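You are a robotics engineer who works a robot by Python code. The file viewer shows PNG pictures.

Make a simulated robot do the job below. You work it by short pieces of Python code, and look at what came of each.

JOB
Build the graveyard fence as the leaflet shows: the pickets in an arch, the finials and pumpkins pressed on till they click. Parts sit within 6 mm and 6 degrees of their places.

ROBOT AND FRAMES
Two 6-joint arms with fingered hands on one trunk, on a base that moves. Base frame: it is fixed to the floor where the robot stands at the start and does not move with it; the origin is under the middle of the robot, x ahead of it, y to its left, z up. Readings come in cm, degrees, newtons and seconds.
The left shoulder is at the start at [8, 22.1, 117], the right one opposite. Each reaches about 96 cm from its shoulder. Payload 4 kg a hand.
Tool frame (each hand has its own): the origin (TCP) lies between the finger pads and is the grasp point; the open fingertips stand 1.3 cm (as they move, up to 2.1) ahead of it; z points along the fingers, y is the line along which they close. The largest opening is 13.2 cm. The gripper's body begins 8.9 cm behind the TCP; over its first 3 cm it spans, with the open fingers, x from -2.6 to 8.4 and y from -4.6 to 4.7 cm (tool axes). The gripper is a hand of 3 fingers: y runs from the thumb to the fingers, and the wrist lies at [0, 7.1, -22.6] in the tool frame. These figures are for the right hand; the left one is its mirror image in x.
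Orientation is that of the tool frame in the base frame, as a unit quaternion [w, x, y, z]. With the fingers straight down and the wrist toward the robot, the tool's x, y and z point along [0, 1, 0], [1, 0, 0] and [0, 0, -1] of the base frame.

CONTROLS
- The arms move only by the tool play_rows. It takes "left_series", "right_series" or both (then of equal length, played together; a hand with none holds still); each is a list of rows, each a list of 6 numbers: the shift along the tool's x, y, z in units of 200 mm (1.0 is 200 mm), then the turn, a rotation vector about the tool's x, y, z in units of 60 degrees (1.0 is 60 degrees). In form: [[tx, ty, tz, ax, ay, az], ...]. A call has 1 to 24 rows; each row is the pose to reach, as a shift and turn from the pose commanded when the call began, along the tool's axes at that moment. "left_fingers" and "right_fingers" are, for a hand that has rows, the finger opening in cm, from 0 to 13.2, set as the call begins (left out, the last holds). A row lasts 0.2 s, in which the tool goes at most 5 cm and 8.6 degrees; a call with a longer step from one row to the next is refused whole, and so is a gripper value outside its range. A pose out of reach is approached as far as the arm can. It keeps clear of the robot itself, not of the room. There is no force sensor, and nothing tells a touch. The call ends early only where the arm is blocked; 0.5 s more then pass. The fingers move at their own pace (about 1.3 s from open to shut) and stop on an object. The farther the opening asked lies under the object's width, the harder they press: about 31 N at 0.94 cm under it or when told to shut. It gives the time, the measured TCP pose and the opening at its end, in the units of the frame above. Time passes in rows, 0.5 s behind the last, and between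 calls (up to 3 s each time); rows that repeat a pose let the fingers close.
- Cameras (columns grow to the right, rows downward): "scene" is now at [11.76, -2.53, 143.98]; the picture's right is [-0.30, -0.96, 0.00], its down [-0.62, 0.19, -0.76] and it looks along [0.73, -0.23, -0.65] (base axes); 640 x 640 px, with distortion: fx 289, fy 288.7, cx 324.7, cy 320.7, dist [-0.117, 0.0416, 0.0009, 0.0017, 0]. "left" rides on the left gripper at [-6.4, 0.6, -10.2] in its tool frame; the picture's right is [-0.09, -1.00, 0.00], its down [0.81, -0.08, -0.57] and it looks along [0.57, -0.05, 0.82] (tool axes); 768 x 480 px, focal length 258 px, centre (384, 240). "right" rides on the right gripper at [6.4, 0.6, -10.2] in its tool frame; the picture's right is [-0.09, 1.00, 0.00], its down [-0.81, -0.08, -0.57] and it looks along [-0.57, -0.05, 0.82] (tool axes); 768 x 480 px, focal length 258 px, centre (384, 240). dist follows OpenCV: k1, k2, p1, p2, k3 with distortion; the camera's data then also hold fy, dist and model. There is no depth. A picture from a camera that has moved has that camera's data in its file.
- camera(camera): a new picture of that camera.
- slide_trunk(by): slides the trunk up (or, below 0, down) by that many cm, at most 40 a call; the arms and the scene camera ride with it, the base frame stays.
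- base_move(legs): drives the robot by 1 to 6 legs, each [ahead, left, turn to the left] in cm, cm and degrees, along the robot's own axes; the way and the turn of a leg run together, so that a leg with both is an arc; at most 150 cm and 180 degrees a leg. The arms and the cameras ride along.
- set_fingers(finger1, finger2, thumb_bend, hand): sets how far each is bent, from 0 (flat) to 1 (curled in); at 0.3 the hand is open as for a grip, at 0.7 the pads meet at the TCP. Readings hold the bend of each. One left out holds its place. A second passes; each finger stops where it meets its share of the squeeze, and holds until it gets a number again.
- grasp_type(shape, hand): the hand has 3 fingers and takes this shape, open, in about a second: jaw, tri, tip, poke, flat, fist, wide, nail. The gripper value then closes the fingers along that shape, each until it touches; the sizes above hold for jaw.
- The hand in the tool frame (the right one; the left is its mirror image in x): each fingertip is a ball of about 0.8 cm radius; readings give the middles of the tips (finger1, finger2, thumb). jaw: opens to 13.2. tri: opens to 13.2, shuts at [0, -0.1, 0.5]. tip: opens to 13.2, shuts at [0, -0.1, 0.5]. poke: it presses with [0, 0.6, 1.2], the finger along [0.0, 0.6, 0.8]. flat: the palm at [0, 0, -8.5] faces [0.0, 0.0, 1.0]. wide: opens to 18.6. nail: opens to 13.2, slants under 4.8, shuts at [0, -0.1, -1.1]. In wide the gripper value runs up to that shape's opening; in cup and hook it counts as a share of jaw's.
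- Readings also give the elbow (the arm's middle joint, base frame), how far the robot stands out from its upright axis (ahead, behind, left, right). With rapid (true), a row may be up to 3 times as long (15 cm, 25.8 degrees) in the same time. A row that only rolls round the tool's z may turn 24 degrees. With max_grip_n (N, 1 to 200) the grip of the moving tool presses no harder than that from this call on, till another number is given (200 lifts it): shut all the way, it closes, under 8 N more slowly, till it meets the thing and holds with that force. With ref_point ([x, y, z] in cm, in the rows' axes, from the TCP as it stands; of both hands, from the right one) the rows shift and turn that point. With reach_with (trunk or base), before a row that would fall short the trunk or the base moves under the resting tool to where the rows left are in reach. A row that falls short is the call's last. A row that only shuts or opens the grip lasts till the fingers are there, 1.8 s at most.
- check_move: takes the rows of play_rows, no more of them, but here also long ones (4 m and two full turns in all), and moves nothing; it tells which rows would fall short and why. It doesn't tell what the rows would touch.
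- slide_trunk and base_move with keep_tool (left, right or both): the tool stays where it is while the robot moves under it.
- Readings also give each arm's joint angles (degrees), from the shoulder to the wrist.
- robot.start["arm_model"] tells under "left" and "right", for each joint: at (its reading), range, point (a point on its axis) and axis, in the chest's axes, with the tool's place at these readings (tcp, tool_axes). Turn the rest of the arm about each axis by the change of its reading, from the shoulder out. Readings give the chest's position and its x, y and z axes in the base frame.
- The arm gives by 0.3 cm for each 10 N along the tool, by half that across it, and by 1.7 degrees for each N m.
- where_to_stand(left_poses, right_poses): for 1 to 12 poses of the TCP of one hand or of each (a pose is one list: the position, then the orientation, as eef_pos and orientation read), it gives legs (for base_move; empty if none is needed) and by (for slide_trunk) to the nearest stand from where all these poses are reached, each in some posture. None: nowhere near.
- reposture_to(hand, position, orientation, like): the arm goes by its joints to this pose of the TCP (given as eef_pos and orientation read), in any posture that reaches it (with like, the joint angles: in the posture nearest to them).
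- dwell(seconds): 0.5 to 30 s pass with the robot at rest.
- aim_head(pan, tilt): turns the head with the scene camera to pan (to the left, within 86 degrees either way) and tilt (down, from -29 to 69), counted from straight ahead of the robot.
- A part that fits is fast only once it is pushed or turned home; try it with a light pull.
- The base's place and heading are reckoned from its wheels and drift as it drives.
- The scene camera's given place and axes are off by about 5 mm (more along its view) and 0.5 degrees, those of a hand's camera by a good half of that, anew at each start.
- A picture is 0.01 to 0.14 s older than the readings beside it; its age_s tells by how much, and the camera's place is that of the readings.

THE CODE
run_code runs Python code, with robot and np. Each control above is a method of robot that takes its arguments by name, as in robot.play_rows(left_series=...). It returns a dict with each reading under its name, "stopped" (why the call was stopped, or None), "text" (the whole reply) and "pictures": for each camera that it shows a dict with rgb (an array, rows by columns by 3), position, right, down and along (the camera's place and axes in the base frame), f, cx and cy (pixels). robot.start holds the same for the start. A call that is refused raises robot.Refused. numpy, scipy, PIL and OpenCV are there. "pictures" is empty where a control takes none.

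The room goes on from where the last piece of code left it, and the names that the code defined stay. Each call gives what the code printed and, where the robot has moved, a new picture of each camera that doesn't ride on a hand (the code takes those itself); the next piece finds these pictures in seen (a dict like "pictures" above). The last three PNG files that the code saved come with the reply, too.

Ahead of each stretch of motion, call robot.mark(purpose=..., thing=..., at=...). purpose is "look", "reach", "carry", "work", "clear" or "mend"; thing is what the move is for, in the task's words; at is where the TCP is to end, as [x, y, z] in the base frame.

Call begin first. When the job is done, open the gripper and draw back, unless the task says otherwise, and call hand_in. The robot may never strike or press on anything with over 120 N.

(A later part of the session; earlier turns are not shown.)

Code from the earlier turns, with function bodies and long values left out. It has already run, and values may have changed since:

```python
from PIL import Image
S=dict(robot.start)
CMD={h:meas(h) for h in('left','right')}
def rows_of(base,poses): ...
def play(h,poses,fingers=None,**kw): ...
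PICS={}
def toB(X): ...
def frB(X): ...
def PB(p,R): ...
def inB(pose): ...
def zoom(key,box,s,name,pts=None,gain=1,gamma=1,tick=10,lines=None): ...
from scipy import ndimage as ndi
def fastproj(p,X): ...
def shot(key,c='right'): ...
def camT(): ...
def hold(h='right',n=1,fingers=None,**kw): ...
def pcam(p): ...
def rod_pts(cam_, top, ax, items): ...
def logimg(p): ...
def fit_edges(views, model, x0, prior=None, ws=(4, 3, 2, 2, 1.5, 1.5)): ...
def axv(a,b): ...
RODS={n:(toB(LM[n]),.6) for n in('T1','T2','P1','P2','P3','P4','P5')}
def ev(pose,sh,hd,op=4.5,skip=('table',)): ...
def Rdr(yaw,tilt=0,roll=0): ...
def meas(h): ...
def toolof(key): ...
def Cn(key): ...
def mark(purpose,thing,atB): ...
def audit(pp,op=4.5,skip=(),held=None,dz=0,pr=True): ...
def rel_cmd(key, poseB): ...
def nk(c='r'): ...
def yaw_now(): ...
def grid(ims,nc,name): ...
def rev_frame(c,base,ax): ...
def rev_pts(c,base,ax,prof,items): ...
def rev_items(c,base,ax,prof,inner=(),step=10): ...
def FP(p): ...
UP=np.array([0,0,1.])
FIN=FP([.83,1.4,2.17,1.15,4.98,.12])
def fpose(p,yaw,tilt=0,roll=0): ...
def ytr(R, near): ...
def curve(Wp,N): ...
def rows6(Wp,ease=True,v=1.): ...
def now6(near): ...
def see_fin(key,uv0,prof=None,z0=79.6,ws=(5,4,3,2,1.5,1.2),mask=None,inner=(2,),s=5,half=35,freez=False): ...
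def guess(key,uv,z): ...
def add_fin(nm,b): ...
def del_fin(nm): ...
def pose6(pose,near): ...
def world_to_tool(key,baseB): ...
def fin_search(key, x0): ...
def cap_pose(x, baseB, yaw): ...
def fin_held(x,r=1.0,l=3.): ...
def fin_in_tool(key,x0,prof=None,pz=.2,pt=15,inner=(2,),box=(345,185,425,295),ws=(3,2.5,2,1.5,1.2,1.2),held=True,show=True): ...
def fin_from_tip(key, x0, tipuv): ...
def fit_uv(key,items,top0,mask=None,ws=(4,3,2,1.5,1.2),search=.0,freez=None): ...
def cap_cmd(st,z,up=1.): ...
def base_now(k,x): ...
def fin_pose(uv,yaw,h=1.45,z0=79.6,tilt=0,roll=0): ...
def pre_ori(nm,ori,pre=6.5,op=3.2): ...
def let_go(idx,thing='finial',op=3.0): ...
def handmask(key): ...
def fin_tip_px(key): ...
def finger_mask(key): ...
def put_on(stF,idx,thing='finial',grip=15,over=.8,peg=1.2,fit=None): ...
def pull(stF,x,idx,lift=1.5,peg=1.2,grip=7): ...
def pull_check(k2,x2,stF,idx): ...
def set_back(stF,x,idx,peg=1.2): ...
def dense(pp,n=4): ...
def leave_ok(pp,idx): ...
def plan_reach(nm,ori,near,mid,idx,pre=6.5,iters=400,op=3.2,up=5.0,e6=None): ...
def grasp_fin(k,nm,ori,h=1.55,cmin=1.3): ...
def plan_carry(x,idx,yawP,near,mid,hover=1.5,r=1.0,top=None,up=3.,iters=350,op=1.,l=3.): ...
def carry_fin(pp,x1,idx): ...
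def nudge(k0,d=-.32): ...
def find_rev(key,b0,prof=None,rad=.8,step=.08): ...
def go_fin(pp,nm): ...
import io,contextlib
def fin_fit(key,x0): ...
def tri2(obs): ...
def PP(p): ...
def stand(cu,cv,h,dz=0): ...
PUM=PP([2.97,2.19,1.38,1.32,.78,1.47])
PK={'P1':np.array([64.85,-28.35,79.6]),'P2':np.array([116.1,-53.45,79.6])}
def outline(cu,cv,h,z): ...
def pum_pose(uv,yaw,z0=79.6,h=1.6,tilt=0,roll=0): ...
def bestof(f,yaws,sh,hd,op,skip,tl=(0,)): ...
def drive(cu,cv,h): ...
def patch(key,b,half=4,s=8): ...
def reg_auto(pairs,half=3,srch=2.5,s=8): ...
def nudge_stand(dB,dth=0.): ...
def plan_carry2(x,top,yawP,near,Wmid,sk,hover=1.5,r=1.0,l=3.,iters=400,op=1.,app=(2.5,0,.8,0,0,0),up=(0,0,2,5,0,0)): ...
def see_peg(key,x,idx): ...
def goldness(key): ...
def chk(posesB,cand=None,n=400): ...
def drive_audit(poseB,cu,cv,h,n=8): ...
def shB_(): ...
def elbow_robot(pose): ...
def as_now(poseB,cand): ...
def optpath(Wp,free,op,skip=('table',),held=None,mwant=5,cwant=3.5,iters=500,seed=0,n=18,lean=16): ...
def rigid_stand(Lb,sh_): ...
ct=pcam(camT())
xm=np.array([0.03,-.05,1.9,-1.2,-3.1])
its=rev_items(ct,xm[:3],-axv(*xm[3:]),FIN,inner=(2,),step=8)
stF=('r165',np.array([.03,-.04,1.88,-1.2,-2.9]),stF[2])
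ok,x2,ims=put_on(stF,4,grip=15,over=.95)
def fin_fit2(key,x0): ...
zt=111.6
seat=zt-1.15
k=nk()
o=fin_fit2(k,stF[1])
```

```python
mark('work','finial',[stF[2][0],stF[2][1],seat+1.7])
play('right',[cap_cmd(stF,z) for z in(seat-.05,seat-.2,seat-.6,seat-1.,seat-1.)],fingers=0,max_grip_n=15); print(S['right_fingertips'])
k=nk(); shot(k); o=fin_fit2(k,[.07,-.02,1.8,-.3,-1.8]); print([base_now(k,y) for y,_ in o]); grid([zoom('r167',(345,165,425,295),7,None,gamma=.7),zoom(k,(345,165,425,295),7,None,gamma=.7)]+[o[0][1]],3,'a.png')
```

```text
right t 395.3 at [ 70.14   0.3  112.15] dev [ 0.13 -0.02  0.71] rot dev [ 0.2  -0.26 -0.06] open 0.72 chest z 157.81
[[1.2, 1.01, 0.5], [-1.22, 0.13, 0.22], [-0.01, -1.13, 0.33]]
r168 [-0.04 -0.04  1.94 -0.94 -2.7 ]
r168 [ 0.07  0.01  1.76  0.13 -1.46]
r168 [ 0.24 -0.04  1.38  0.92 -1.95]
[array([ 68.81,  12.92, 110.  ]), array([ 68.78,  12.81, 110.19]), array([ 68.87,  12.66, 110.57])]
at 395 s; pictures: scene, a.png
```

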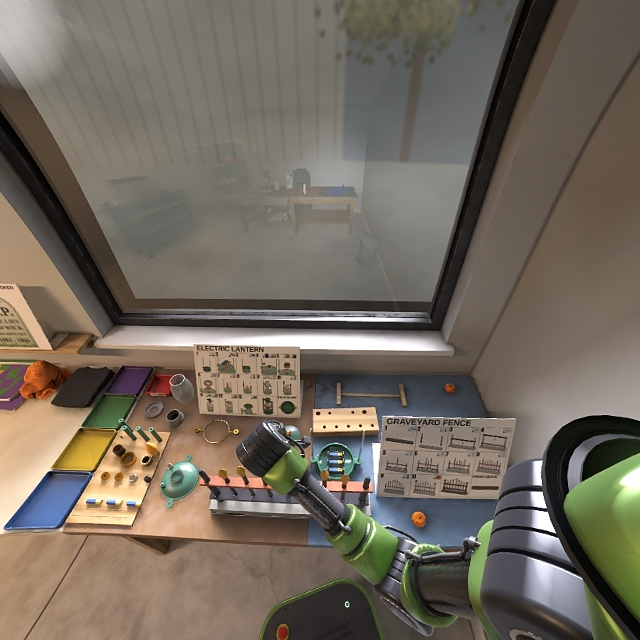

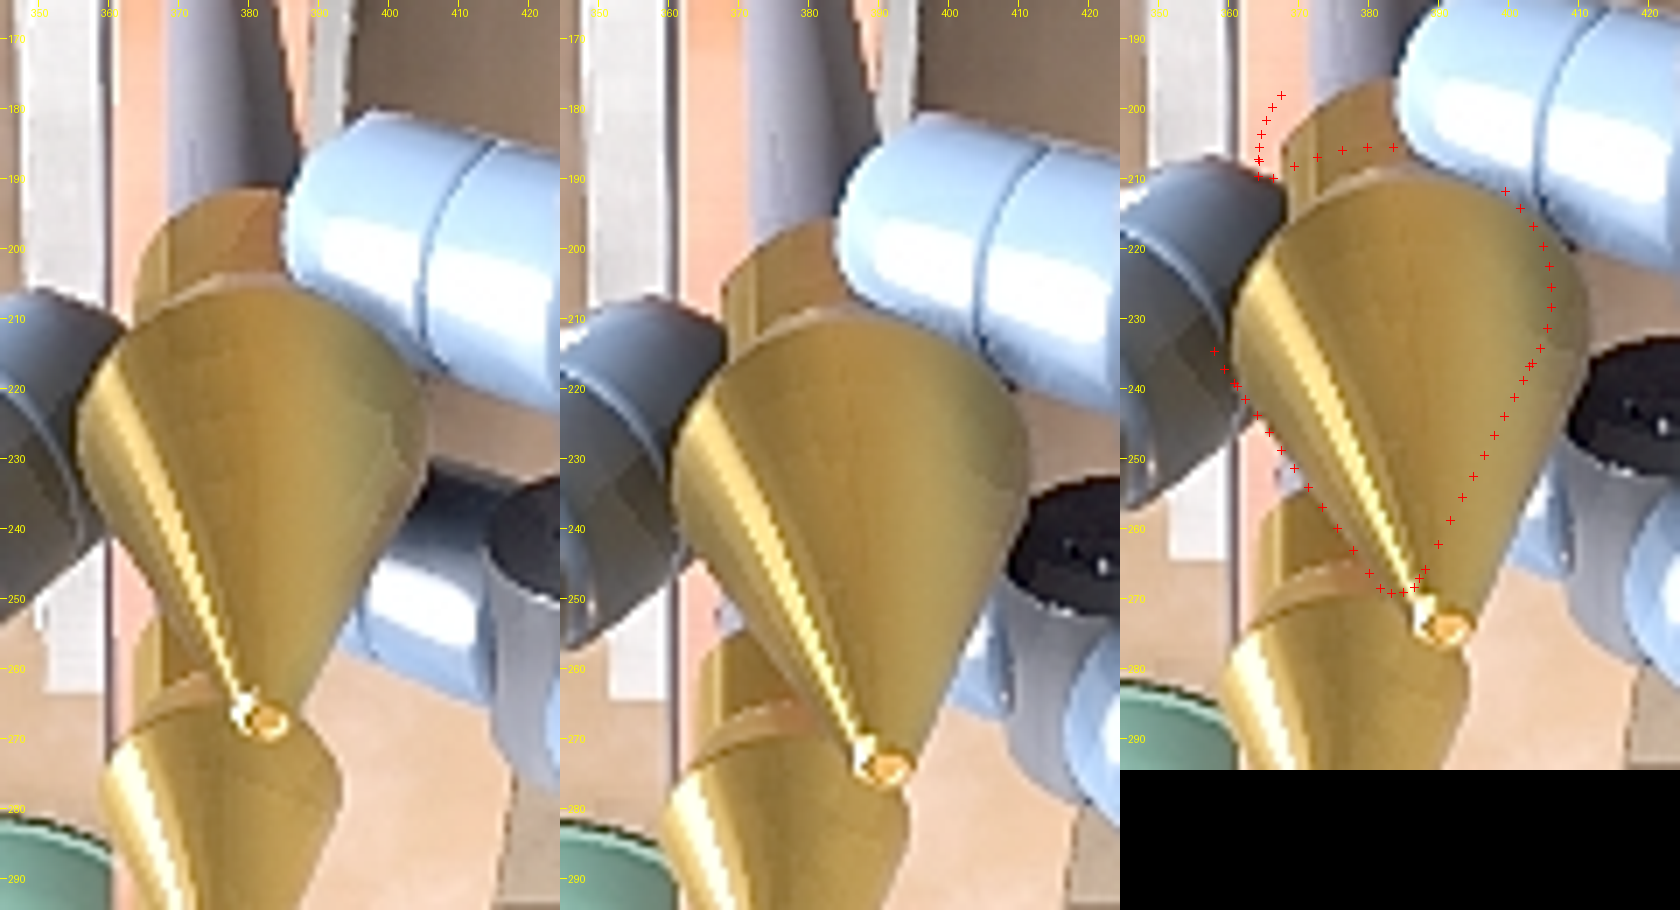

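```python
o=fin_fit2(k,[-.02,.17,1.7,-.5,-3]); print([base_now(k,y) for y,_ in o]); x2=o[1][0]
k2,I=pull(stF,x2,4,lift=1.6,grip=7); o2=fin_fit2(k2,x2+[0,0,.15,0,0]); print([base_now(k2,y) for y,_ in o2])
x3=o2[1][0]; b=base_now(k2,x3); c=pcam(Cn(k2)); arc=fastproj(c,rod_pts(c,frB([b[0],b[1],stF[2][2]]),UP,[('arc',1.22,.6,-110,110,40)])[0])
grid([o[1][1],o2[1][1],zoom(k2,(360,160,400,215),14,None,gamma=1.,tick=5),zoom(k2,(360,160,400,215),14,None,gamma=1.,tick=5,lines=[arc])],4,'a.png')
```

```text
r168 [-0.09  0.18  1.61 -2.41 -4.16]
r168 [ 0.01  0.18  1.42 -0.45 -3.01]
r168 [ 0.01  0.18  1.4  -0.49 -3.01]
[array([ 68.6 ,  12.95, 110.35]), array([ 68.62,  12.85, 110.54]), array([ 68.62,  12.85, 110.55])]
right t 396.5 at [ 70.02   0.35 113.68] dev [0.01 0.03 0.11] rot dev [ 0.13 -0.02 -0.06] open 0.52 chest z 157.92
[[1.19, 1.16, 0.51], [-1.19, 0.37, 0.42], [-0.02, -1.24, 0.45]]
r169 [-0.03  0.07  1.64 -1.56 -3.8 ]
r169 [ 0.01  0.1   1.61 -0.68 -3.01]
r169 [ 0.18  0.13  1.27  0.43 -3.62]
[array([ 68.6 ,  12.82, 111.92]), array([ 68.58,  12.77, 111.95]), array([ 68.59,  12.61, 112.29])]
at 397 s; pictures: scene
```

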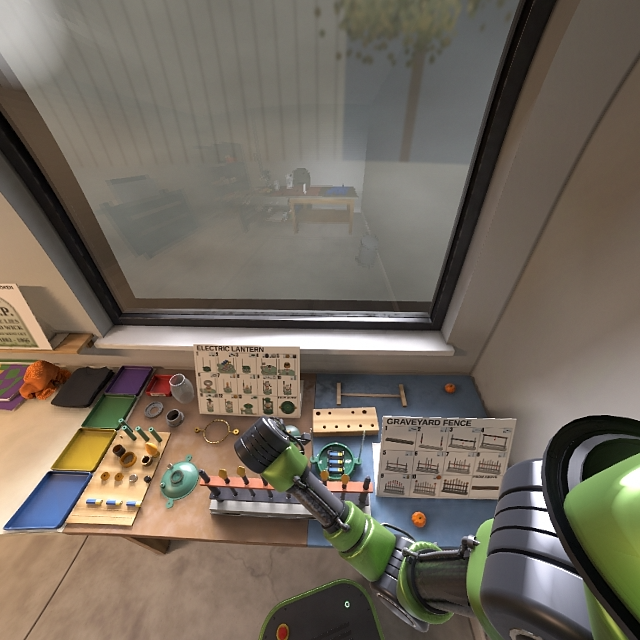

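```python
grid([zoom(k2,(360,160,400,215),14,None,gamma=1.,tick=5),zoom(k2,(360,160,400,215),14,None,gamma=1.,tick=5,lines=[arc])],2,'a.png')
o2[1][1].save('b.png')
```

```text
at 397 s; pictures: a.png, b.png
```

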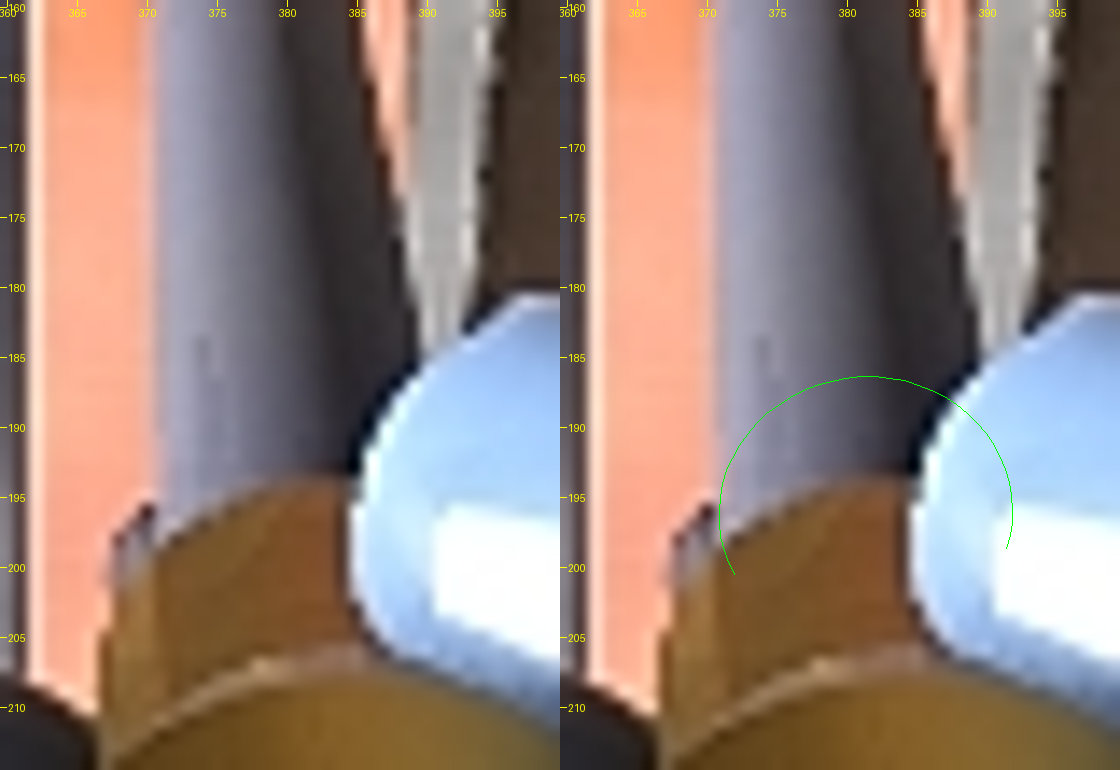

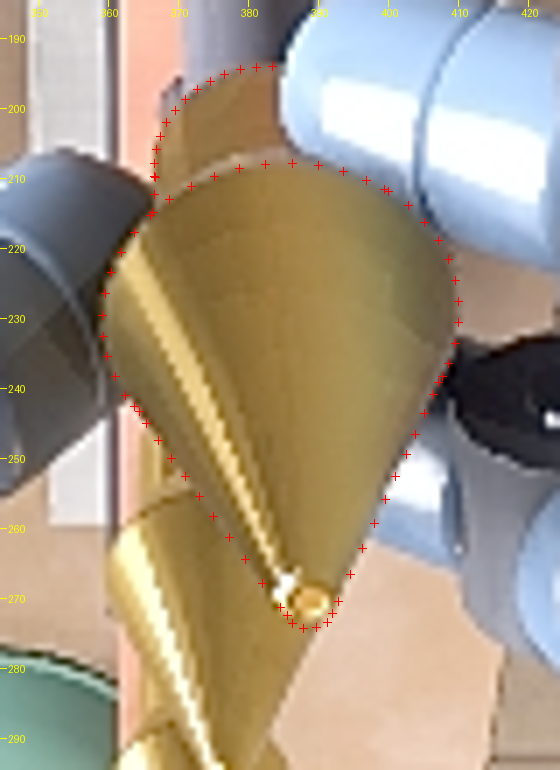

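```python
set_back(stF,x3,4); I=let_go(4); I.save('a.png'); print(now6(8))
```

```text
right t 397.4 at [ 69.92   0.33 112.18] dev [-0.09  0.01  0.21] rot dev [ 0.12 -0.02 -0.15] open 0.52 chest z 157.93
right t 399.0 at [ 69.9    0.41 112.08] dev [-0.11  0.09  0.11] rot dev [ 0.12 -0.02 -0.15] open 3.11 chest z 157.93
r170 at [ 68.76  12.65 110.48] sd [0.01 0.02 0.04] med 0.16
[ 68.82  12.84 111.97   8.    -3.    -0.91]
at 400 s; pictures: scene, a.png
```

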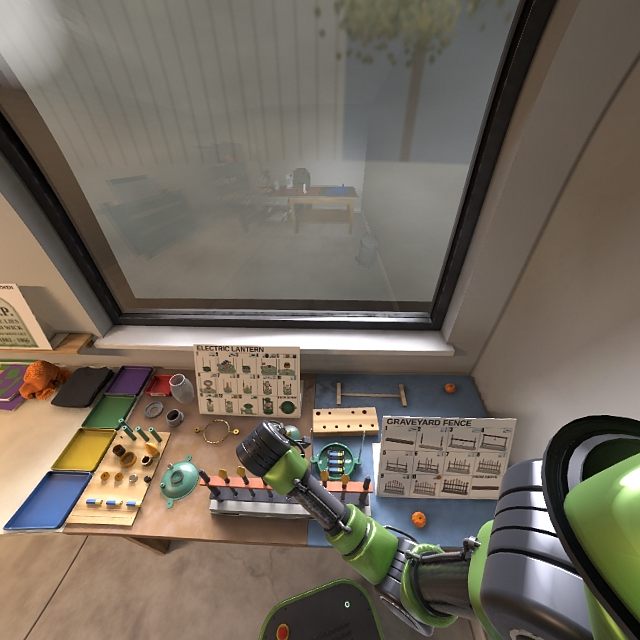

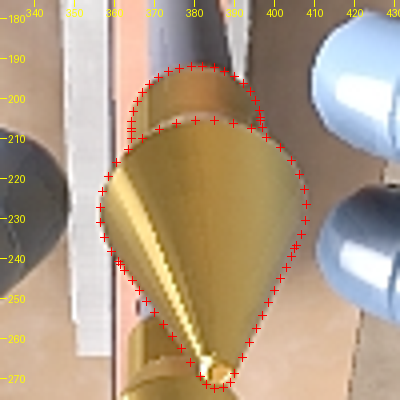

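```python
def pum_pose(uv,yaw,z0=79.6,h=1.65,tilt=0,roll=0):
    R=Rdr(yaw,tilt,roll); return np.array([uv[0],uv[1],z0+h])-R@np.array([-.2,.05,.45]),R
RODS['P1']=(np.array([64.75,-28.6,83.4]),2.2)
for y in (-50,-60,-70,-80,-90):
    P=pum_pose(PK['P1'],y); print(y,ev(P,*shB_(),6.,('table','plate','P1')),ev((P[0]+[0,0,6.5],P[1]),*shB_(),6.,('table','plate','P1')))
for y in (-10,0,10,20,30):
    P=pum_pose([68.5,34.95],y,z0=105.); print(y,ev(P,*shB_(),6.,('table','plate','postL')),ev((P[0]+[0,0,6.5],P[1]),*shB_(),4.,('table','plate','postL')))
```

```text
-50 (42.5, (3.4, 'leaf', 'thc')) (38.1, (6.6, 'leaf', 'thc'))
-60 (43.5, (3.9, 'leaf', 'thc')) (39.2, (7.1, 'leaf', 'thc'))
-70 (44.8, (4.5, 'leaf', 'thc')) (40.6, (7.6, 'leaf', 'thc'))
-80 (46.3, (5.1, 'leaf', 'thc')) (42.2, (7.6, 'postR', 'wrist'))
-90 (47.6, (4.8, 'leaf', 'f2c')) (39.7, (7.0, 'postR', 'wrist'))
-10 (24.4, (4.4, 'f1', 'thc')) (16.8, (6.7, 't1', 'f1c'))
0 (29.6, (4.0, 'f1', 'f1c')) (21.8, (6.3, 't1', 'f1c'))
10 (34.8, (3.3, 'f1', 'f1c')) (26.7, (5.9, 't1', 'f1c'))
20 (39.6, (2.7, 'f1', 'f1c')) (31.1, (5.6, 't1', 'f1c'))
30 (31.6, (2.0, 'f1', 'f1c')) (27.4, (5.3, 't1', 'f1c'))
at 400 s; pictures: none, as the robot has not moved
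```

```python
c6=now6(8); P=pum_pose(PK['P1'],-65); e6=np.r_[P[0]+[0,0,6.5],-65,0,0]
Wp=[c6+[0,-2.5,6.3,-3,0,0],[69,-3,116.5,-12,0,0],[68.5,-19,108,-38,0,0],[66,-27,96,-57,0,0],e6]
Wp=optpath(Wp,[1,2,3],5.,skip=('plate',),iters=500,cwant=4.,n=20)
pp=[PB(c6[:3]+[0,0,1.7],Rdr(*c6[3:])),PB(c6[:3]+[0,0,5],Rdr(*c6[3:]))]+rows6([c6+[0,0,5,0,0,0]]+list(Wp))
audit(pp,6.2,skip=('plate','F4','f4','t4')); print(leave_ok(pp,4))
print(robot.check_move(right_series=rows_of(CMD['right'],pp[:24]))['text'][:200])
```

```text
cost 6.98 iters 499
[[ 68.8  10.3 118.3   5.   -3.   -0.9]
 [ 67.2  -3.3 114.8 -13.4   1.2  -3.3]
 [ 65.5 -16.1 107.  -33.    4.   -5.9]
 [ 65.4 -23.5  93.2 -59.5   6.1 -10. ]
 [ 64.6 -28.7  88.2 -65.    0.    0. ]]
0 [ 68.82  12.84 113.67] m 18 D 42.7 [ -38.  120.  -28.  -97. -142.] [(4.1, 'f5', 'f1c'), (4.1, 't5', 'f1c')]
1 [ 68.82  12.84 116.97] m 13 D 41.1 [ -38.  123.  -28. -102. -144.] [(5.4, 't5', 'f1c'), (5.7, 't3', 'f2c')]
2 [ 68.82  11.11 118.09] m 11 D 39.5 [ -37.  126.  -29. -104. -145.] [(5.4, 't5', 'f1c'), (6.8, 'f5', 'f1c')]
3 [ 68.68   7.43 118.03] m 10 D 37.1 [ -34.  130.  -30. -105. -144.] [(4.9, 't5', 'thc'), (6.3, 'f5', 'thc')]
4 [ 68.21   3.56 117.16] m 11 D 35.0 [ -32.  134.  -33. -104. -142.] [(4.7, 't5', 'f2c'), (6.0, 'f5', 'f2c')]
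5 [ 67.61  -0.3  115.93] m 10 D 33.5 [ -30.  137.  -35. -103. -139.] [(5.2, 't6', 'thc'), (6.3, 't5', 'f2c')]
6 [ 67.09  -3.96 114.61] m 8 D 32.5 [ -27.  139.  -37. -100. -136.] [(5.7, 't6', 'f2c'), (5.8, 't7', 'thc')]
7 [ 66.54  -7.61 113.  ] m 7 D 32.1 [ -23.  140.  -38.  -97. -133.] [(5.7, 'postR', 'thc'), (5.8, 't7', 'f2c')]
8 [ 65.97 -11.17 110.98] m 8 D 32.3 [ -18.  139.  -39.  -93. -130.] [(4.1, 'postR', 'thc'), (6.3, 't7', 'f2c')]
9 [ 65.56 -14.36 108.66] m 10 D 33.5 [ -13.  137.  -40.  -88. -127.] [(4.5, 'postR', 'f2c'), (7.6, 'f7', 'f2c')]
10 [ 65.46 -16.88 106.06] m 14 D 35.6 [  -8.  133.  -41.  -85. -124.] [(5.0, 'postR', 'f2c'), (6.4, 'rail2', 'f2c')]
11 [ 65.45 -18.79 102.74] m 20 D 38.9 [  -5.  127.  -44.  -84. -118.] [(4.7, 'rail2', 'f2c'), (4.8, 'postR', 'f2a')]
12 [ 65.44 -20.44  98.97] m 28 D 42.9 [  -2.  119.  -46.  -84. -111.] [(4.3, 'postR', 'palm'), (4.3, 'rail2', 'f2b')]
13 [ 65.43 -22.19  95.28] m 32 D 46.6 [   2.  112.  -47.  -83. -106.] [(4.2, 'rail2', 'f2a'), (4.7, 'postR', 'palm')]
14 [ 65.36 -24.4   92.15] m 37 D 49.4 [   8.  106.  -47.  -78. -103.] [(4.1, 'postR', 'wrist'), (6.0, 'rail2', 'f2a')]
15 [ 64.89 -27.2   89.45] m 41 D 50.5 [  21.  103.  -43.  -65. -106.] [(4.9, 'P1', 'thc'), (6.4, 'postR', 'wrist')]
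16 [ 64.59 -28.73  88.2 ] m 40 D 51.0 [  30.  102.  -39.  -56. -110.] [(3.8, 'P1', 'thc'), (7.3, 'leaf', 'thc')]
rows 17 min margin 7.5 worst (3.8, 'P1', 'thc')
leaving [0.4, 0.8, 0.9, 1.2, 1.5, 1.6, 1.8, 2.0, 2.1, 2.5, 3.0, 3.7, 4.2, 5.0, 5.9, 6.8]
True
right hand would fall short: row 17 (row 17: the arm would meet the robot's body; short by 2.1 cm and 5.0 degrees; no clear posture reaches the last pose from here; it does with the base 7.1 cm ahead
at 400 s; pictures: scene
```

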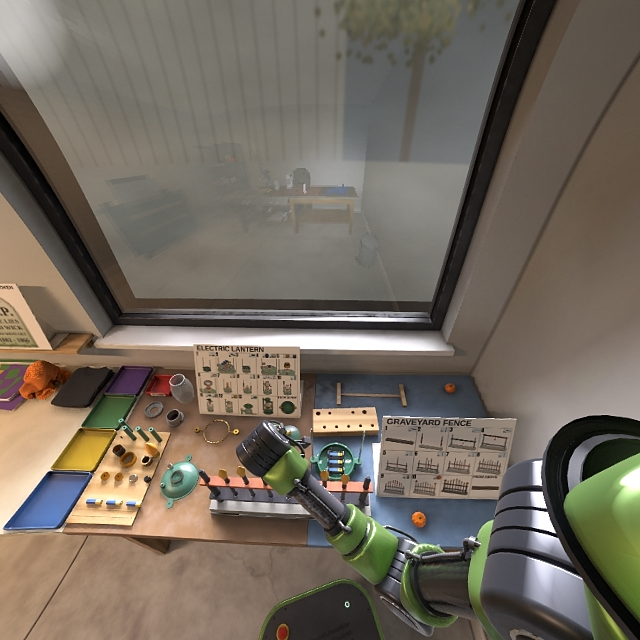

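```python
base=[inB(p) for p in pp[:14]]
for y in (-65,-72,-80,-90,-100):
  for ro in (0,-5):
    P=pum_pose(PK['P1'],y,roll=ro); Pp=(P[0]+[0,0,6.5],P[1])
    print(y,ro,chk(base+[Pp,P],n=150).replace('\n',' ')[:150],ev(P,*shB_(),6.2,('table','plate','P1')),ev(Pp,*shB_(),6.2,('table','plate','P1')))
```

```text
-65 0 right hand would fall short: row 15, 16 (row 15: the arm would meet the robot's body; short by 3.2 cm and 5.0 degrees; another posture of the arm reac (44.1, (4.1, 'leaf', 'thc')) (39.9, (7.3, 'leaf', 'thc'))
-65 -5 every row is in reach right fingertips at the last pose, as now bent (base frame): [[55.7, -38.1, 81.4], [58.0, -37.5, 81.2], [58.1, -42.4, 81.4]] (46.4, (4.1, 'leaf', 'thc')) (42.3, (7.3, 'leaf', 'thc'))
-72 0 right hand would fall short: row 15, 16 (row 15: the arm would meet the robot's body; short by 2.8 cm and 6.0 degrees; another posture of the arm reac (45.1, (4.6, 'leaf', 'thc')) (40.9, (7.7, 'leaf', 'thc'))
-72 -5 every row is in reach right fingertips at the last pose, as now bent (base frame): [[56.0, -37.9, 81.4], [58.3, -37.6, 81.2], [57.8, -42.4, 81.4]] (47.6, (4.6, 'leaf', 'thc')) (43.5, (6.9, 'postR', 'wrist'))
-80 0 every row is in reach right fingertips at the last pose, as now bent (base frame): [[56.3, -37.7, 81.3], [58.7, -37.7, 81.3], [57.5, -42.4, 81.4]] (46.3, (5.1, 'leaf', 'thc')) (42.2, (7.6, 'postR', 'wrist'))
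-80 -5 every row is in reach right fingertips at the last pose, as now bent (base frame): [[56.3, -37.7, 81.4], [58.7, -37.7, 81.2], [57.5, -42.4, 81.4]] (49.0, (5.1, 'leaf', 'thc')) (41.7, (6.6, 'postR', 'wrist'))
-90 0 every row is in reach right fingertips at the last pose, as now bent (base frame): [[56.7, -37.5, 81.3], [59.0, -37.9, 81.3], [57.0, -42.3, 81.4]] (47.6, (4.8, 'leaf', 'f2c')) (39.7, (7.0, 'postR', 'wrist'))
-90 -5 every row is in reach right fingertips at the last pose, as now bent (base frame): [[56.7, -37.5, 81.4], [59.0, -37.9, 81.2], [57.0, -42.3, 81.4]] (43.0, (4.8, 'leaf', 'f2c')) (34.9, (6.5, 'postR', 'wrist'))
-100 0 every row is in reach right fingertips at the last pose, as now bent (base frame): [[57.1, -37.3, 81.3], [59.4, -38.2, 81.3], [56.6, -42.2, 81.4]] (40.9, (4.1, 'leaf', 'f2c')) (32.8, (6.7, 'postR', 'wrist'))
-100 -5 every row is in reach right fingertips at the last pose, as now bent (base frame): [[57.1, -37.3, 81.4], [59.4, -38.2, 81.2], [56.6, -42.2, 81.4]] (37.0, (4.1, 'leaf', 'f2c')) (28.6, (6.7, 'postR', 'wrist'))
at 400 s; pictures: scene
```

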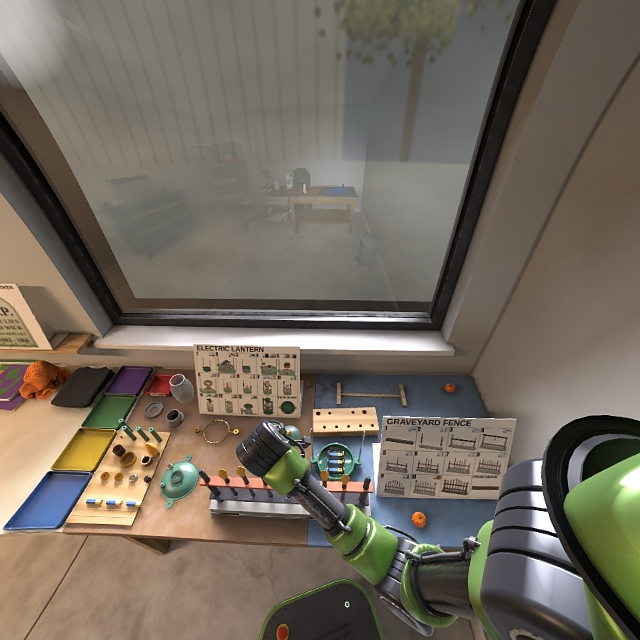

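```python
oriP=(-85,0,-1); P=pum_pose(PK['P1'],oriP[0],tilt=oriP[1],roll=oriP[2]); e6=np.r_[P[0]+[0,0,6.5],oriP]
Wp=[c6+[0,-2.5,6.3,-3,0,0],[68,-3.3,115,-16,1,-3],[67,-17,107,-42,3,-5],[66,-25,94,-72,3,-6],e6]
Wp=optpath(Wp,[1,2,3],6.,skip=('plate',),iters=500,cwant=4.,n=20)
pp=[PB(c6[:3]+[0,0,1.7],Rdr(*c6[3:])),PB(c6[:3]+[0,0,5],Rdr(*c6[3:]))]+rows6([c6+[0,0,5,0,0,0]]+list(Wp))
m,w=audit(pp,6.2,skip=('plate','F4','f4','t4')); ok=leave_ok(pp,4)
t=robot.check_move(right_series=rows_of(CMD['right'],pp[:24]))['text'][:200]; print(t)
if ok and m>4 and w[0]>3 and 'every row is in reach' in t and len(pp)<=24:
    mark('reach','pumpkin',P[0]); play('right',pp,fingers=6.2); k=nk(); shot(k)
    b,I=see_fin(k,find_rev(k,PK['P1'],PUM),prof=PUM,inner=(6,),half=55,s=6,ws=(2.5,2,2,1.5,1.2)); I.save('a.png'); Image.fromarray(PICS[k]['rgb']).save('b.png')
```

```text
cost 7.07 iters 499
[[ 68.8  10.3 118.3   5.   -3.   -0.9]
 [ 66.9  -5.1 114.2 -23.1   1.5  -2.8]
 [ 64.2 -17.6 105.1 -50.4   3.3   0.4]
 [ 65.7 -23.8  94.6 -72.    4.9  -4.9]
 [ 64.6 -28.7  88.2 -85.    0.   -1. ]]
0 [ 68.82  12.84 113.67] m 18 D 42.7 [ -38.  120.  -28.  -97. -142.] [(4.1, 'f5', 'f1c'), (4.1, 't5', 'f1c')]
1 [ 68.82  12.84 116.97] m 13 D 41.1 [ -38.  123.  -28. -102. -144.] [(5.4, 't5', 'f1c'), (5.7, 't3', 'f2c')]
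2 [ 68.82  10.96 118.15] m 11 D 39.4 [ -37.  126.  -29. -104. -145.] [(5.4, 't5', 'f1c'), (6.9, 'f5', 'f1c')]
3 [ 68.66   6.97 117.97] m 10 D 36.9 [ -34.  131.  -31. -105. -143.] [(4.8, 't5', 'thc'), (6.3, 'f5', 'thc')]
4 [ 68.16   2.77 116.99] m 10 D 34.9 [ -32.  134.  -34. -105. -140.] [(4.8, 't5', 'f2c'), (5.9, 'f5', 'f2c')]
5 [ 67.48  -1.39 115.59] m 10 D 33.5 [ -29.  137.  -38. -105. -135.] [(5.3, 't6', 'f2c'), (6.6, 't5', 'f2c')]
6 [ 66.82  -5.29 114.06] m 9 D 32.7 [ -26.  138.  -40. -103. -130.] [(5.7, 't6', 'f2c'), (5.7, 't7', 'thc')]
7 [ 66.01  -9.02 112.17] m 8 D 32.3 [ -22.  139.  -41. -100. -124.] [(4.7, 'postR', 'thc'), (5.4, 't7', 'f2c')]
8 [ 65.08 -12.63 109.73] m 9 D 32.6 [ -16.  138.  -41.  -95. -118.] [(4.4, 'postR', 'thc'), (6.5, 'f7', 'f2c')]
9 [ 64.38 -15.88 106.95] m 11 D 34.0 [ -10.  136.  -41.  -90. -112.] [(4.7, 'postR', 'f2c'), (7.4, 'rail2', 'f2c')]
10 [ 64.3  -18.52 103.98] m 16 D 36.5 [  -4.  131.  -42.  -87. -107.] [(5.4, 'postR', 'f2b'), (5.4, 'rail2', 'f2c')]
11 [ 64.89 -20.58 100.46] m 23 D 40.5 [   1.  124.  -44.  -87. -103.] [(4.6, 'rail2', 'f2b'), (5.1, 'postR', 'f2a')]
12 [ 65.55 -22.51  96.71] m 28 D 45.0 [  5. 115. -45. -87. -99.] [(4.4, 'rail2', 'f2a'), (5.7, 'postR', 'f2a')]
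13 [ 65.63 -24.75  93.19] m 31 D 48.5 [ 11. 108. -45. -84. -95.] [(5.3, 'postR', 'wrist'), (6.1, 'rail2', 'f2a')]
14 [ 65.03 -27.31  89.85] m 38 D 50.9 [ 21. 102. -43. -77. -93.] [(5.3, 'P1', 'thc'), (5.7, 'postR', 'wrist')]
15 [ 64.56 -28.67  88.2 ] m 42 D 52.0 [ 27. 100. -41. -73. -92.] [(3.8, 'P1', 'f2c'), (7.1, 'postR', 'wrist')]
rows 16 min margin 7.9 worst (3.8, 'P1', 'f2c')
leaving [0.4, 0.8, 0.9, 1.2, 1.5, 1.6, 1.8, 2.1, 2.2, 2.6, 3.2, 4.0, 4.5, 5.4, 6.4, 7.2]
every row is in reach
right fingertips at the last pose, as now bent (base frame): [[56.5, -37.6, 87.8], [58.8, -37.8, 87.7], [57.2, -42.4, 87.9]]
right t 403.8 at [ 58.17 -39.71  88.38] dev [-0.23  0.04  0.18] rot dev [-0.15  0.15 -0.09] open 6.21 chest z 157.96
r171 at [ 65.09 -28.38  79.6 ] sd [0.01 0.01] med 0.21
at 404 s; pictures: scene, a.png, b.png
```

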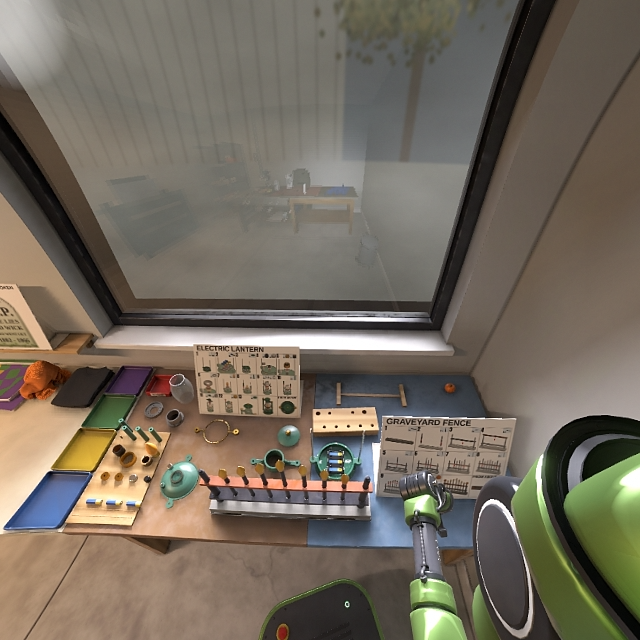

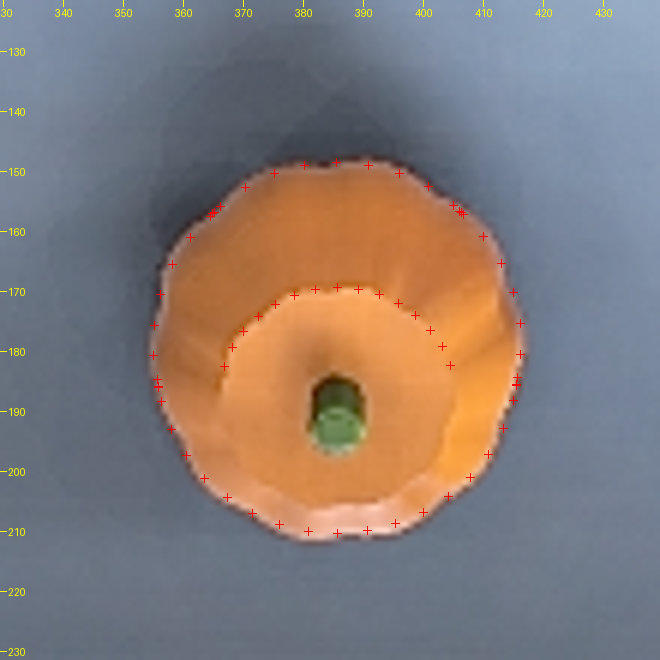

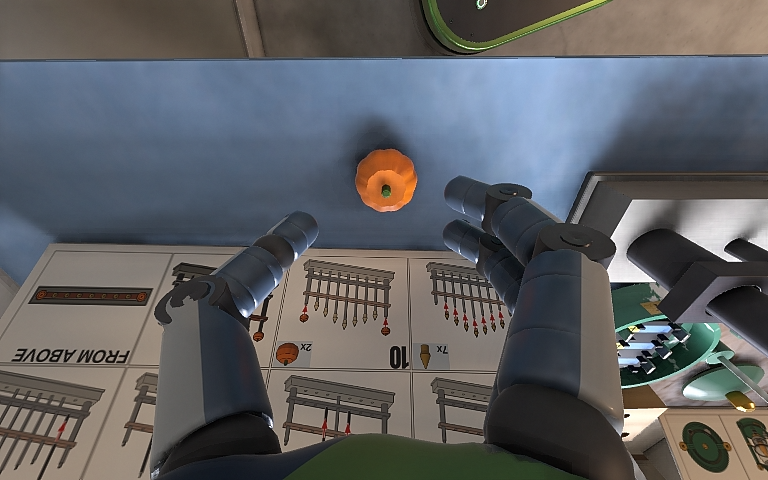

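```python
PK['P1']=b; kA=k
gp=pum_pose(b[:2],oriP[0],tilt=oriP[1],roll=oriP[2],h=1.65); g6=pose6(inB(rel_cmd(k,gp)),oriP[0]); c6=now6(oriP[0])
m6=g6*.5+c6*.5; m6[:2]=g6[:2]; pp=rows6([c6,m6,g6],v=.75)
m,w=audit(pp,6.2,skip=('table','plate','P1'),pr=False); t=robot.check_move(right_series=rows_of(CMD['right'],pp))['text'][:200]; print(t)
assert m>3 and w[0]>3 and 'every row is in reach' in t
play('right',pp); k=nk(); shot(k); kB=k
print('pred in tool',world_to_tool(k,b))
b2,I=see_fin(k,b,prof=PUM,inner=(6,),half=70,s=6,ws=(4,3,2,1.5,1.2)); print(world_to_tool(k,b2)); I.save('a.png'); print(S['right_fingertips'])
```

```text
rows 4 min margin 43.2 worst (4.7, 'leaf', 'f2c')
every row is in reach
right fingertips at the last pose, as now bent (base frame): [[57.0, -35.9, 81.2], [59.4, -36.1, 81.1], [57.5, -43.8, 81.2]]
right t 405.2 at [ 58.75 -39.66  81.59] dev [-0.05 -0.04 -0.  ] rot dev [-0.22  0.24 -0.05] open 6.21 chest z 157.96
pred in tool [-0.36  0.1   1.91 -1.16  0.05]
r172 at [ 64.94 -28.45  79.6 ] sd [0.01 0.01] med 0.41
[-0.21  0.04  1.91 -1.16  0.05]
[[1.25, 3.88, 0.62], [-1.18, 3.92, 0.51], [-0.03, -3.98, 0.37]]
at 405 s; pictures: scene, a.png
```

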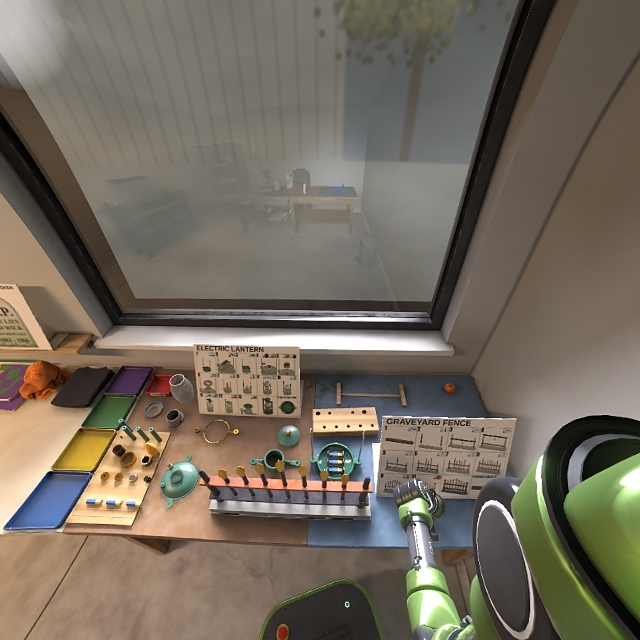

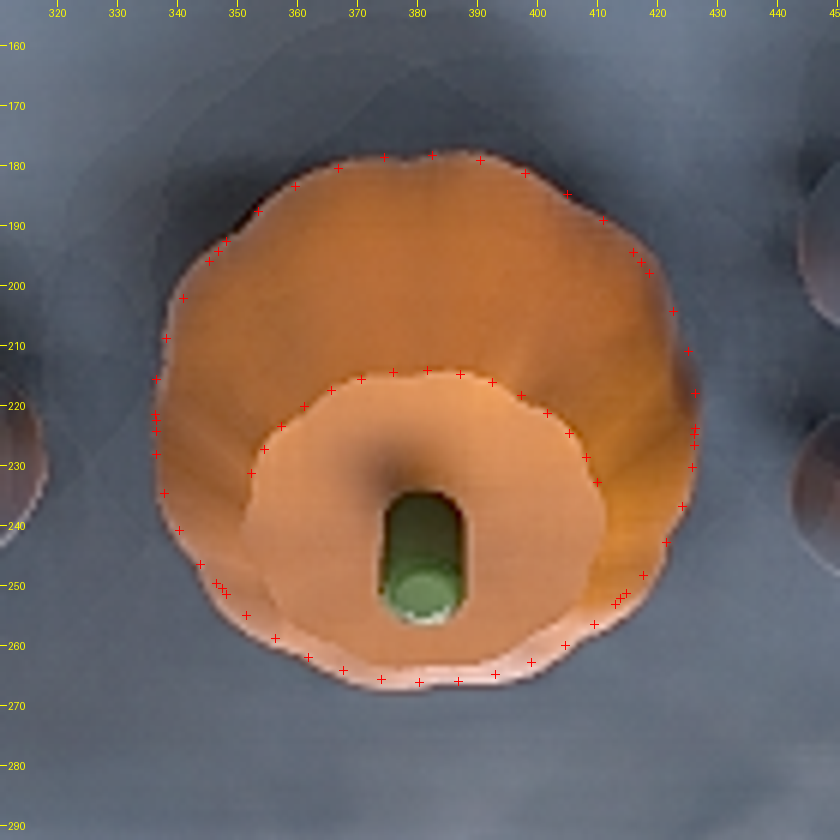

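```python
def pum_items(c,base,ax,prof=None):
    prof=prof or PUM
    its=rev_items(c,base,ax,prof[:7],step=6)
    its+=[('ring',6,t) for t in np.radians(np.arange(0,360,10))]
    its+=[('ring',8,t) for t in np.radians(np.arange(100,261,20))]+[('ring',7,t) for t in np.radians(np.arange(-70,71,20))]+[('gen',7,s,f) for s in(1,-1) for f in(.15,.3,.45,.6,.75,.9)]
    return its
def orange(key):
    im=ndi.gaussian_filter(PICS[key]['rgb'].astype(float),(.7,.7,0))+4; return (im[...,0]>1.2*im[...,2])&(im[...,0]>1.1*im[...,1])
def pum_fit(key,x0,pz=.3,pt=10,ws=(4,3,2.5,2,1.5,1.5),box=(325,160,440,285),pr=True):
    ct=pcam(camT()); x=np.array(x0,float); V=[(ct,logimg(PICS[key]),None)]; og=orange(key)
    for w in (ws[:2],ws[2:4],ws[4:]):
        ax=-axv(*x[3:]); its=pum_items(ct,x[:3],ax); P_,T_=rev_pts(ct,x[:3],ax,PUM,its); uv=fastproj(ct,P_)
        cen=fastproj(ct,np.array([x[:3]+ax*((p-x[:3])@ax) for p in P_])); d=cen-uv; d/=np.linalg.norm(d,axis=1)[:,None]+1e-9
        q=(uv+d*3).round().astype(int); ok=og[q[:,1],q[:,0]]
        its=[it for it,o in zip(its,ok) if o or it[1]>=7]
        mdl=lambda x,i,c:rev_pts(c,x[:3],-axv(*x[3:]),PUM,its)
        x,sd,e=fit_edges(V,mdl,x,lambda y:[(y[2]-x0[2])/pz,(y[3]-x0[3])/pt,(y[4]-x0[4])/pt],w)
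    if pr: print(key,'base in tool',x[:3],'tilt',x[3:],'sd',sd,'med %.2f'%e,len(its))
    return x,zoom(key,box,6,None,pts=fastproj(ct,mdl(x,0,ct)[0]),gamma=.7)
# refine the stem and top from the two upright views
V=[(pcam(Cn(q)),logimg(PICS[q]),None) for q in(kA,kB)]; ITS=[pum_items(v[0],frB(b),UP) for v in V]
def prof_of(y): return [(h*y[3]/2.97,r*y[4]) for h,r in PUM[:6]]+[(y[3],y[5]),(y[3]+.01,y[6]),(y[7],y[6])]
def mdl(y,i,c): return rev_pts(c,frB([y[0]+(y[8] if i else 0),y[1]+(y[9] if i else 0),y[2]]),UP,prof_of(y),ITS[i])
y0=np.array([65.09,-28.38,79.6,2.97,1,1.32,.28,3.75,-.15,-.07])
y,sd,e=fit_edges(V,mdl,y0,lambda y:[(y[2]-79.6)/.1,(y[8])/.08,y[9]/.08],(3,2.5,2,1.5,1.5)); print(y,sd,e)
grid([zoom(q,bx,s_,None,pts=fastproj(V[i][0],mdl(y,i,V[i][0])[0]),gamma=.7) for i,(q,bx,s_) in enumerate([(kA,(345,140,425,220),9),(kB,(325,165,440,280),6)])],2,'a.png')
```

```text
[ 64.96 -28.38  79.97   2.83   1.     1.28   0.3    3.43  -0.18  -0.07] [0.04 0.01 0.14 0.06 0.01 0.01 0.01 0.07 0.02 0.01] 0.3103678852767431
at 405 s; pictures: a.png
```

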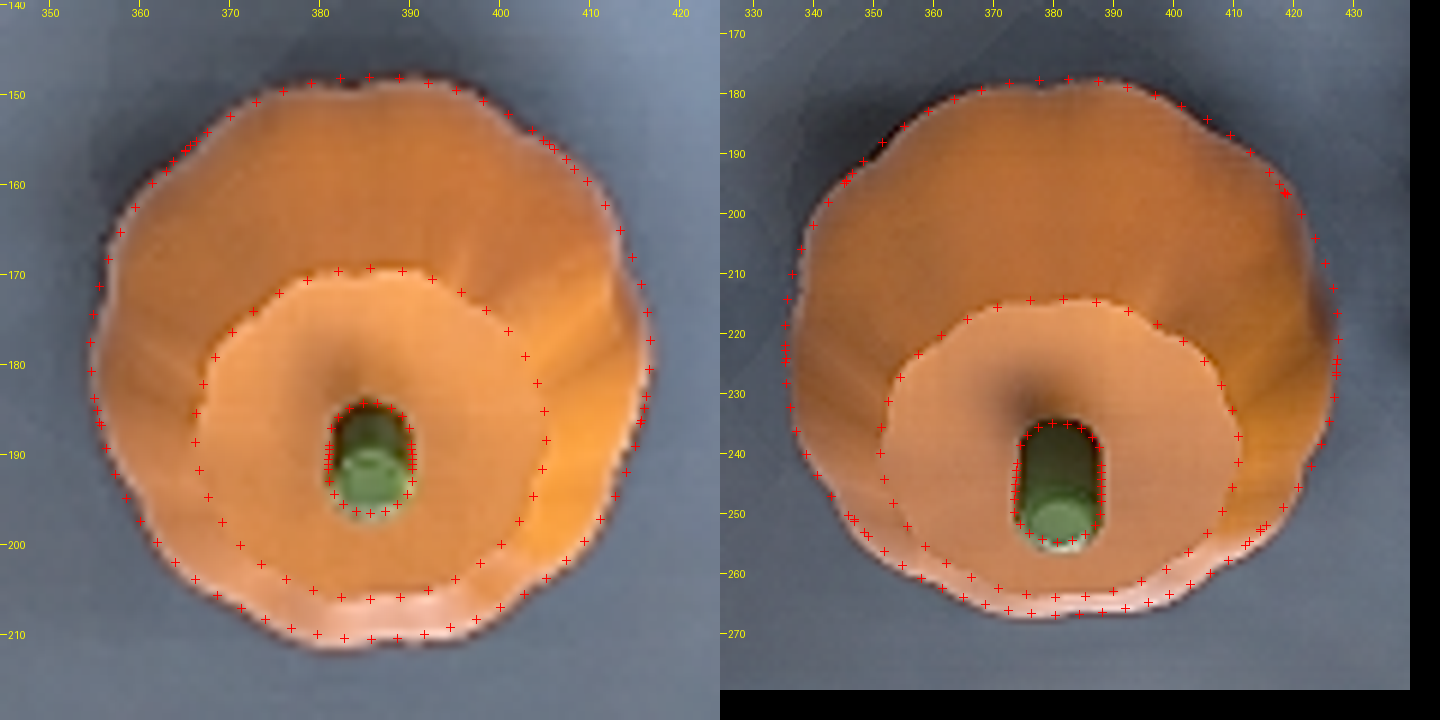

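```python
y,sd,e=fit_edges(V,mdl,y0,lambda y:[(y[2]-79.6)/.002,(y[8])/.08,y[9]/.08],(3,2.5,2,1.5,1.5)); print(y,sd,e)
PUM0=PUM; PUM=prof_of(y); print(np.round(PUM,2).tolist())
xt=world_to_tool(kB,[y[0]+y[8],y[1]+y[9],79.6]); print('true-ish',xt)
xr,I=pum_fit(kB,xt); xr2,I2=pum_fit(kB,xt,pz=.02); print('tool z by reading',inB(meas('right'))[0], toB(toolof(kB)[0]))
grid([I,I2],2,'a.png')
```

```text
[ 65.08 -28.38  79.6    2.94   1.01   1.31   0.31   3.56  -0.12  -0.07] [0.02 0.01 0.   0.04 0.   0.01 0.01 0.04 0.01 0.01] 0.33157685159834444
[[0.0, 1.4], [0.44, 1.87], [0.95, 2.14], [1.46, 2.22], [1.98, 2.13], [2.5, 1.84], [2.94, 1.31], [2.95, 0.31], [3.56, 0.31]]
true-ish [-0.23  0.04  1.91 -1.16  0.05]
r172 base in tool [-0.24  0.02  1.87] tilt [-2.02 -0.49] sd [0.03 0.01 0.03 0.41 0.3 ] med 0.33 147
r172 base in tool [-0.26  0.02  1.9 ] tilt [-2.12 -0.33] sd [0.02 0.01 0.02 0.42 0.3 ] med 0.38 147
tool z by reading [ 64.9  -28.52  81.59] [ 64.78 -28.51  81.51]
at 405 s; pictures: a.png
```

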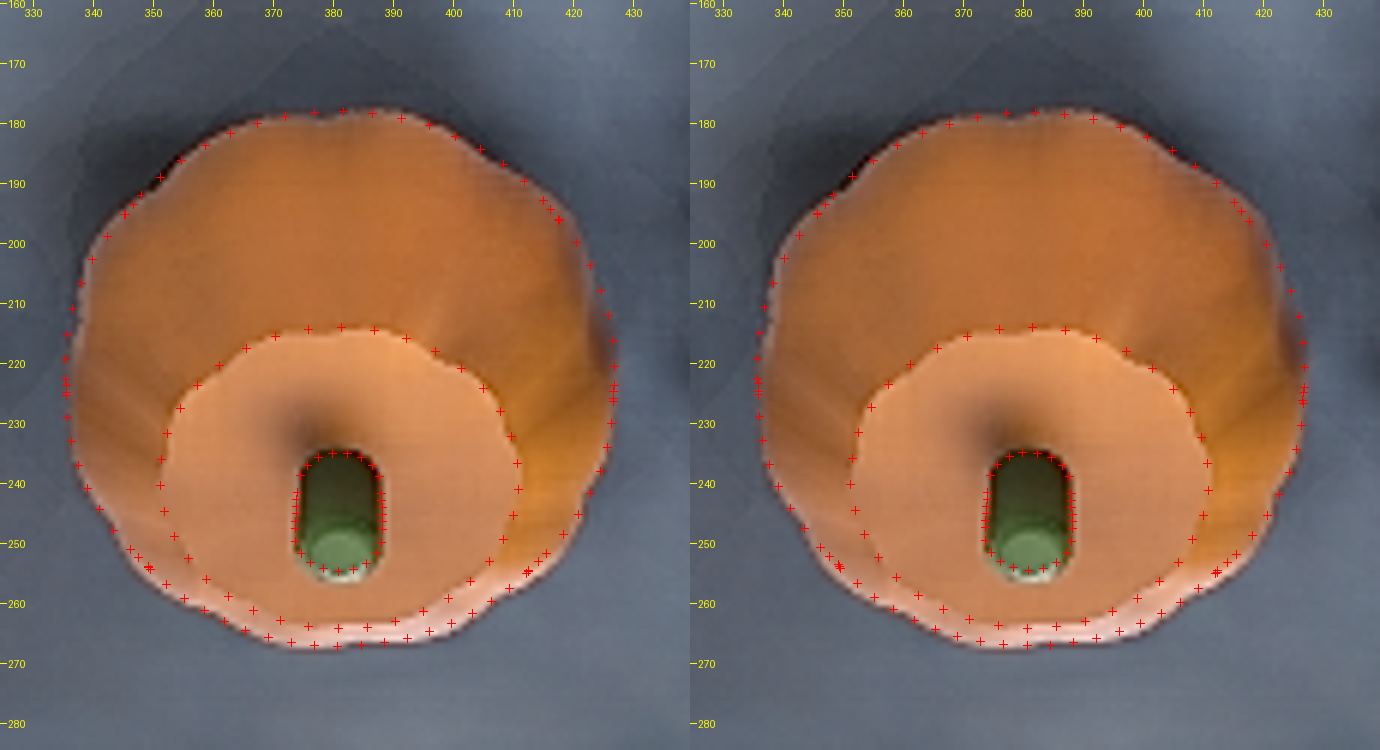

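```python
p_,R_=CMD['right']; play('right',[(p_+[0,0,.2],R_)],fingers=0,max_grip_n=7); print(S['right_fingertips'])
for i in range(3):
    if S['right_opening']>4.5: hold(n=2); print(S['right_fingertips'])
k=nk(); shot(k); x1,I=pum_fit(k,xr+[0,0,.2,0,0]); I.save('a.png')
```

```text
right t 405.9 at [ 58.85 -39.63  81.72] dev [ 0.05 -0.01 -0.07] rot dev [-0.22  0.24 -0.05] open 4.5 chest z 157.96
[[1.14, 3.11, 0.49], [-1.21, 3.13, 0.57], [-0.03, -3.28, 0.38]]
r173 base in tool [-0.15  0.02  2.  ] tilt [-1.89 -0.65] sd [0.02 0.02 0.03 0.39 0.32] med 0.30 147
at 406 s; pictures: scene, a.png
```

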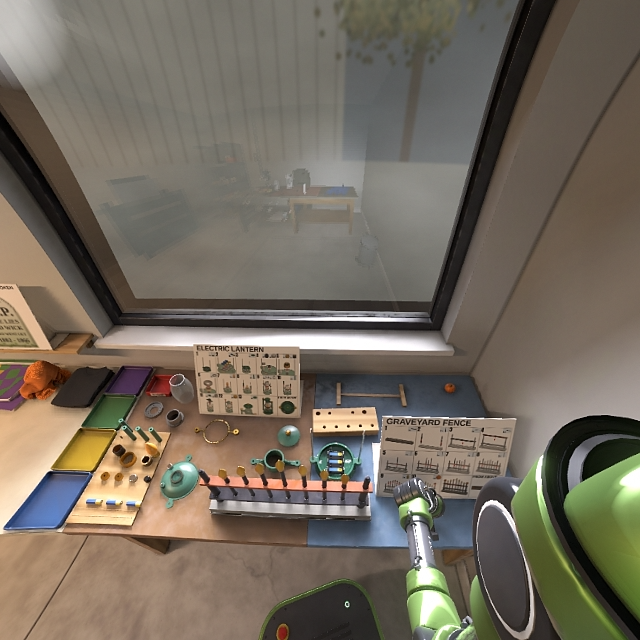

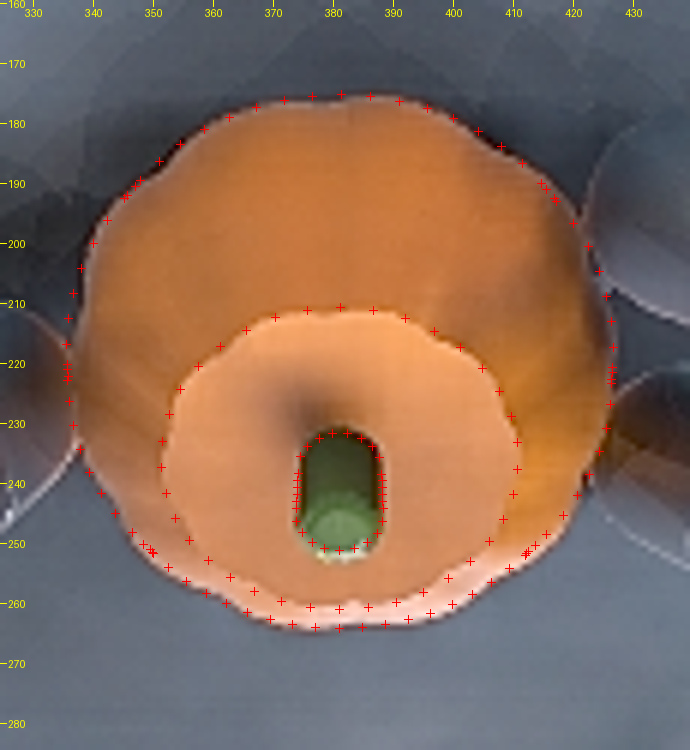

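```python
k=nk(); shot(k); print(S['t'],S['right_fingertips'],S['right_opening']); x1,I=pum_fit(k,x1); I.save('a.png')
```

```text
405.9 [[1.14, 3.11, 0.49], [-1.21, 3.13, 0.57], [-0.03, -3.28, 0.38]] 4.5
r174 base in tool [-0.15  0.02  2.01] tilt [-1.83 -0.59] sd [0.02 0.01 0.03 0.38 0.32] med 0.30 147
at 406 s; pictures: a.png
```

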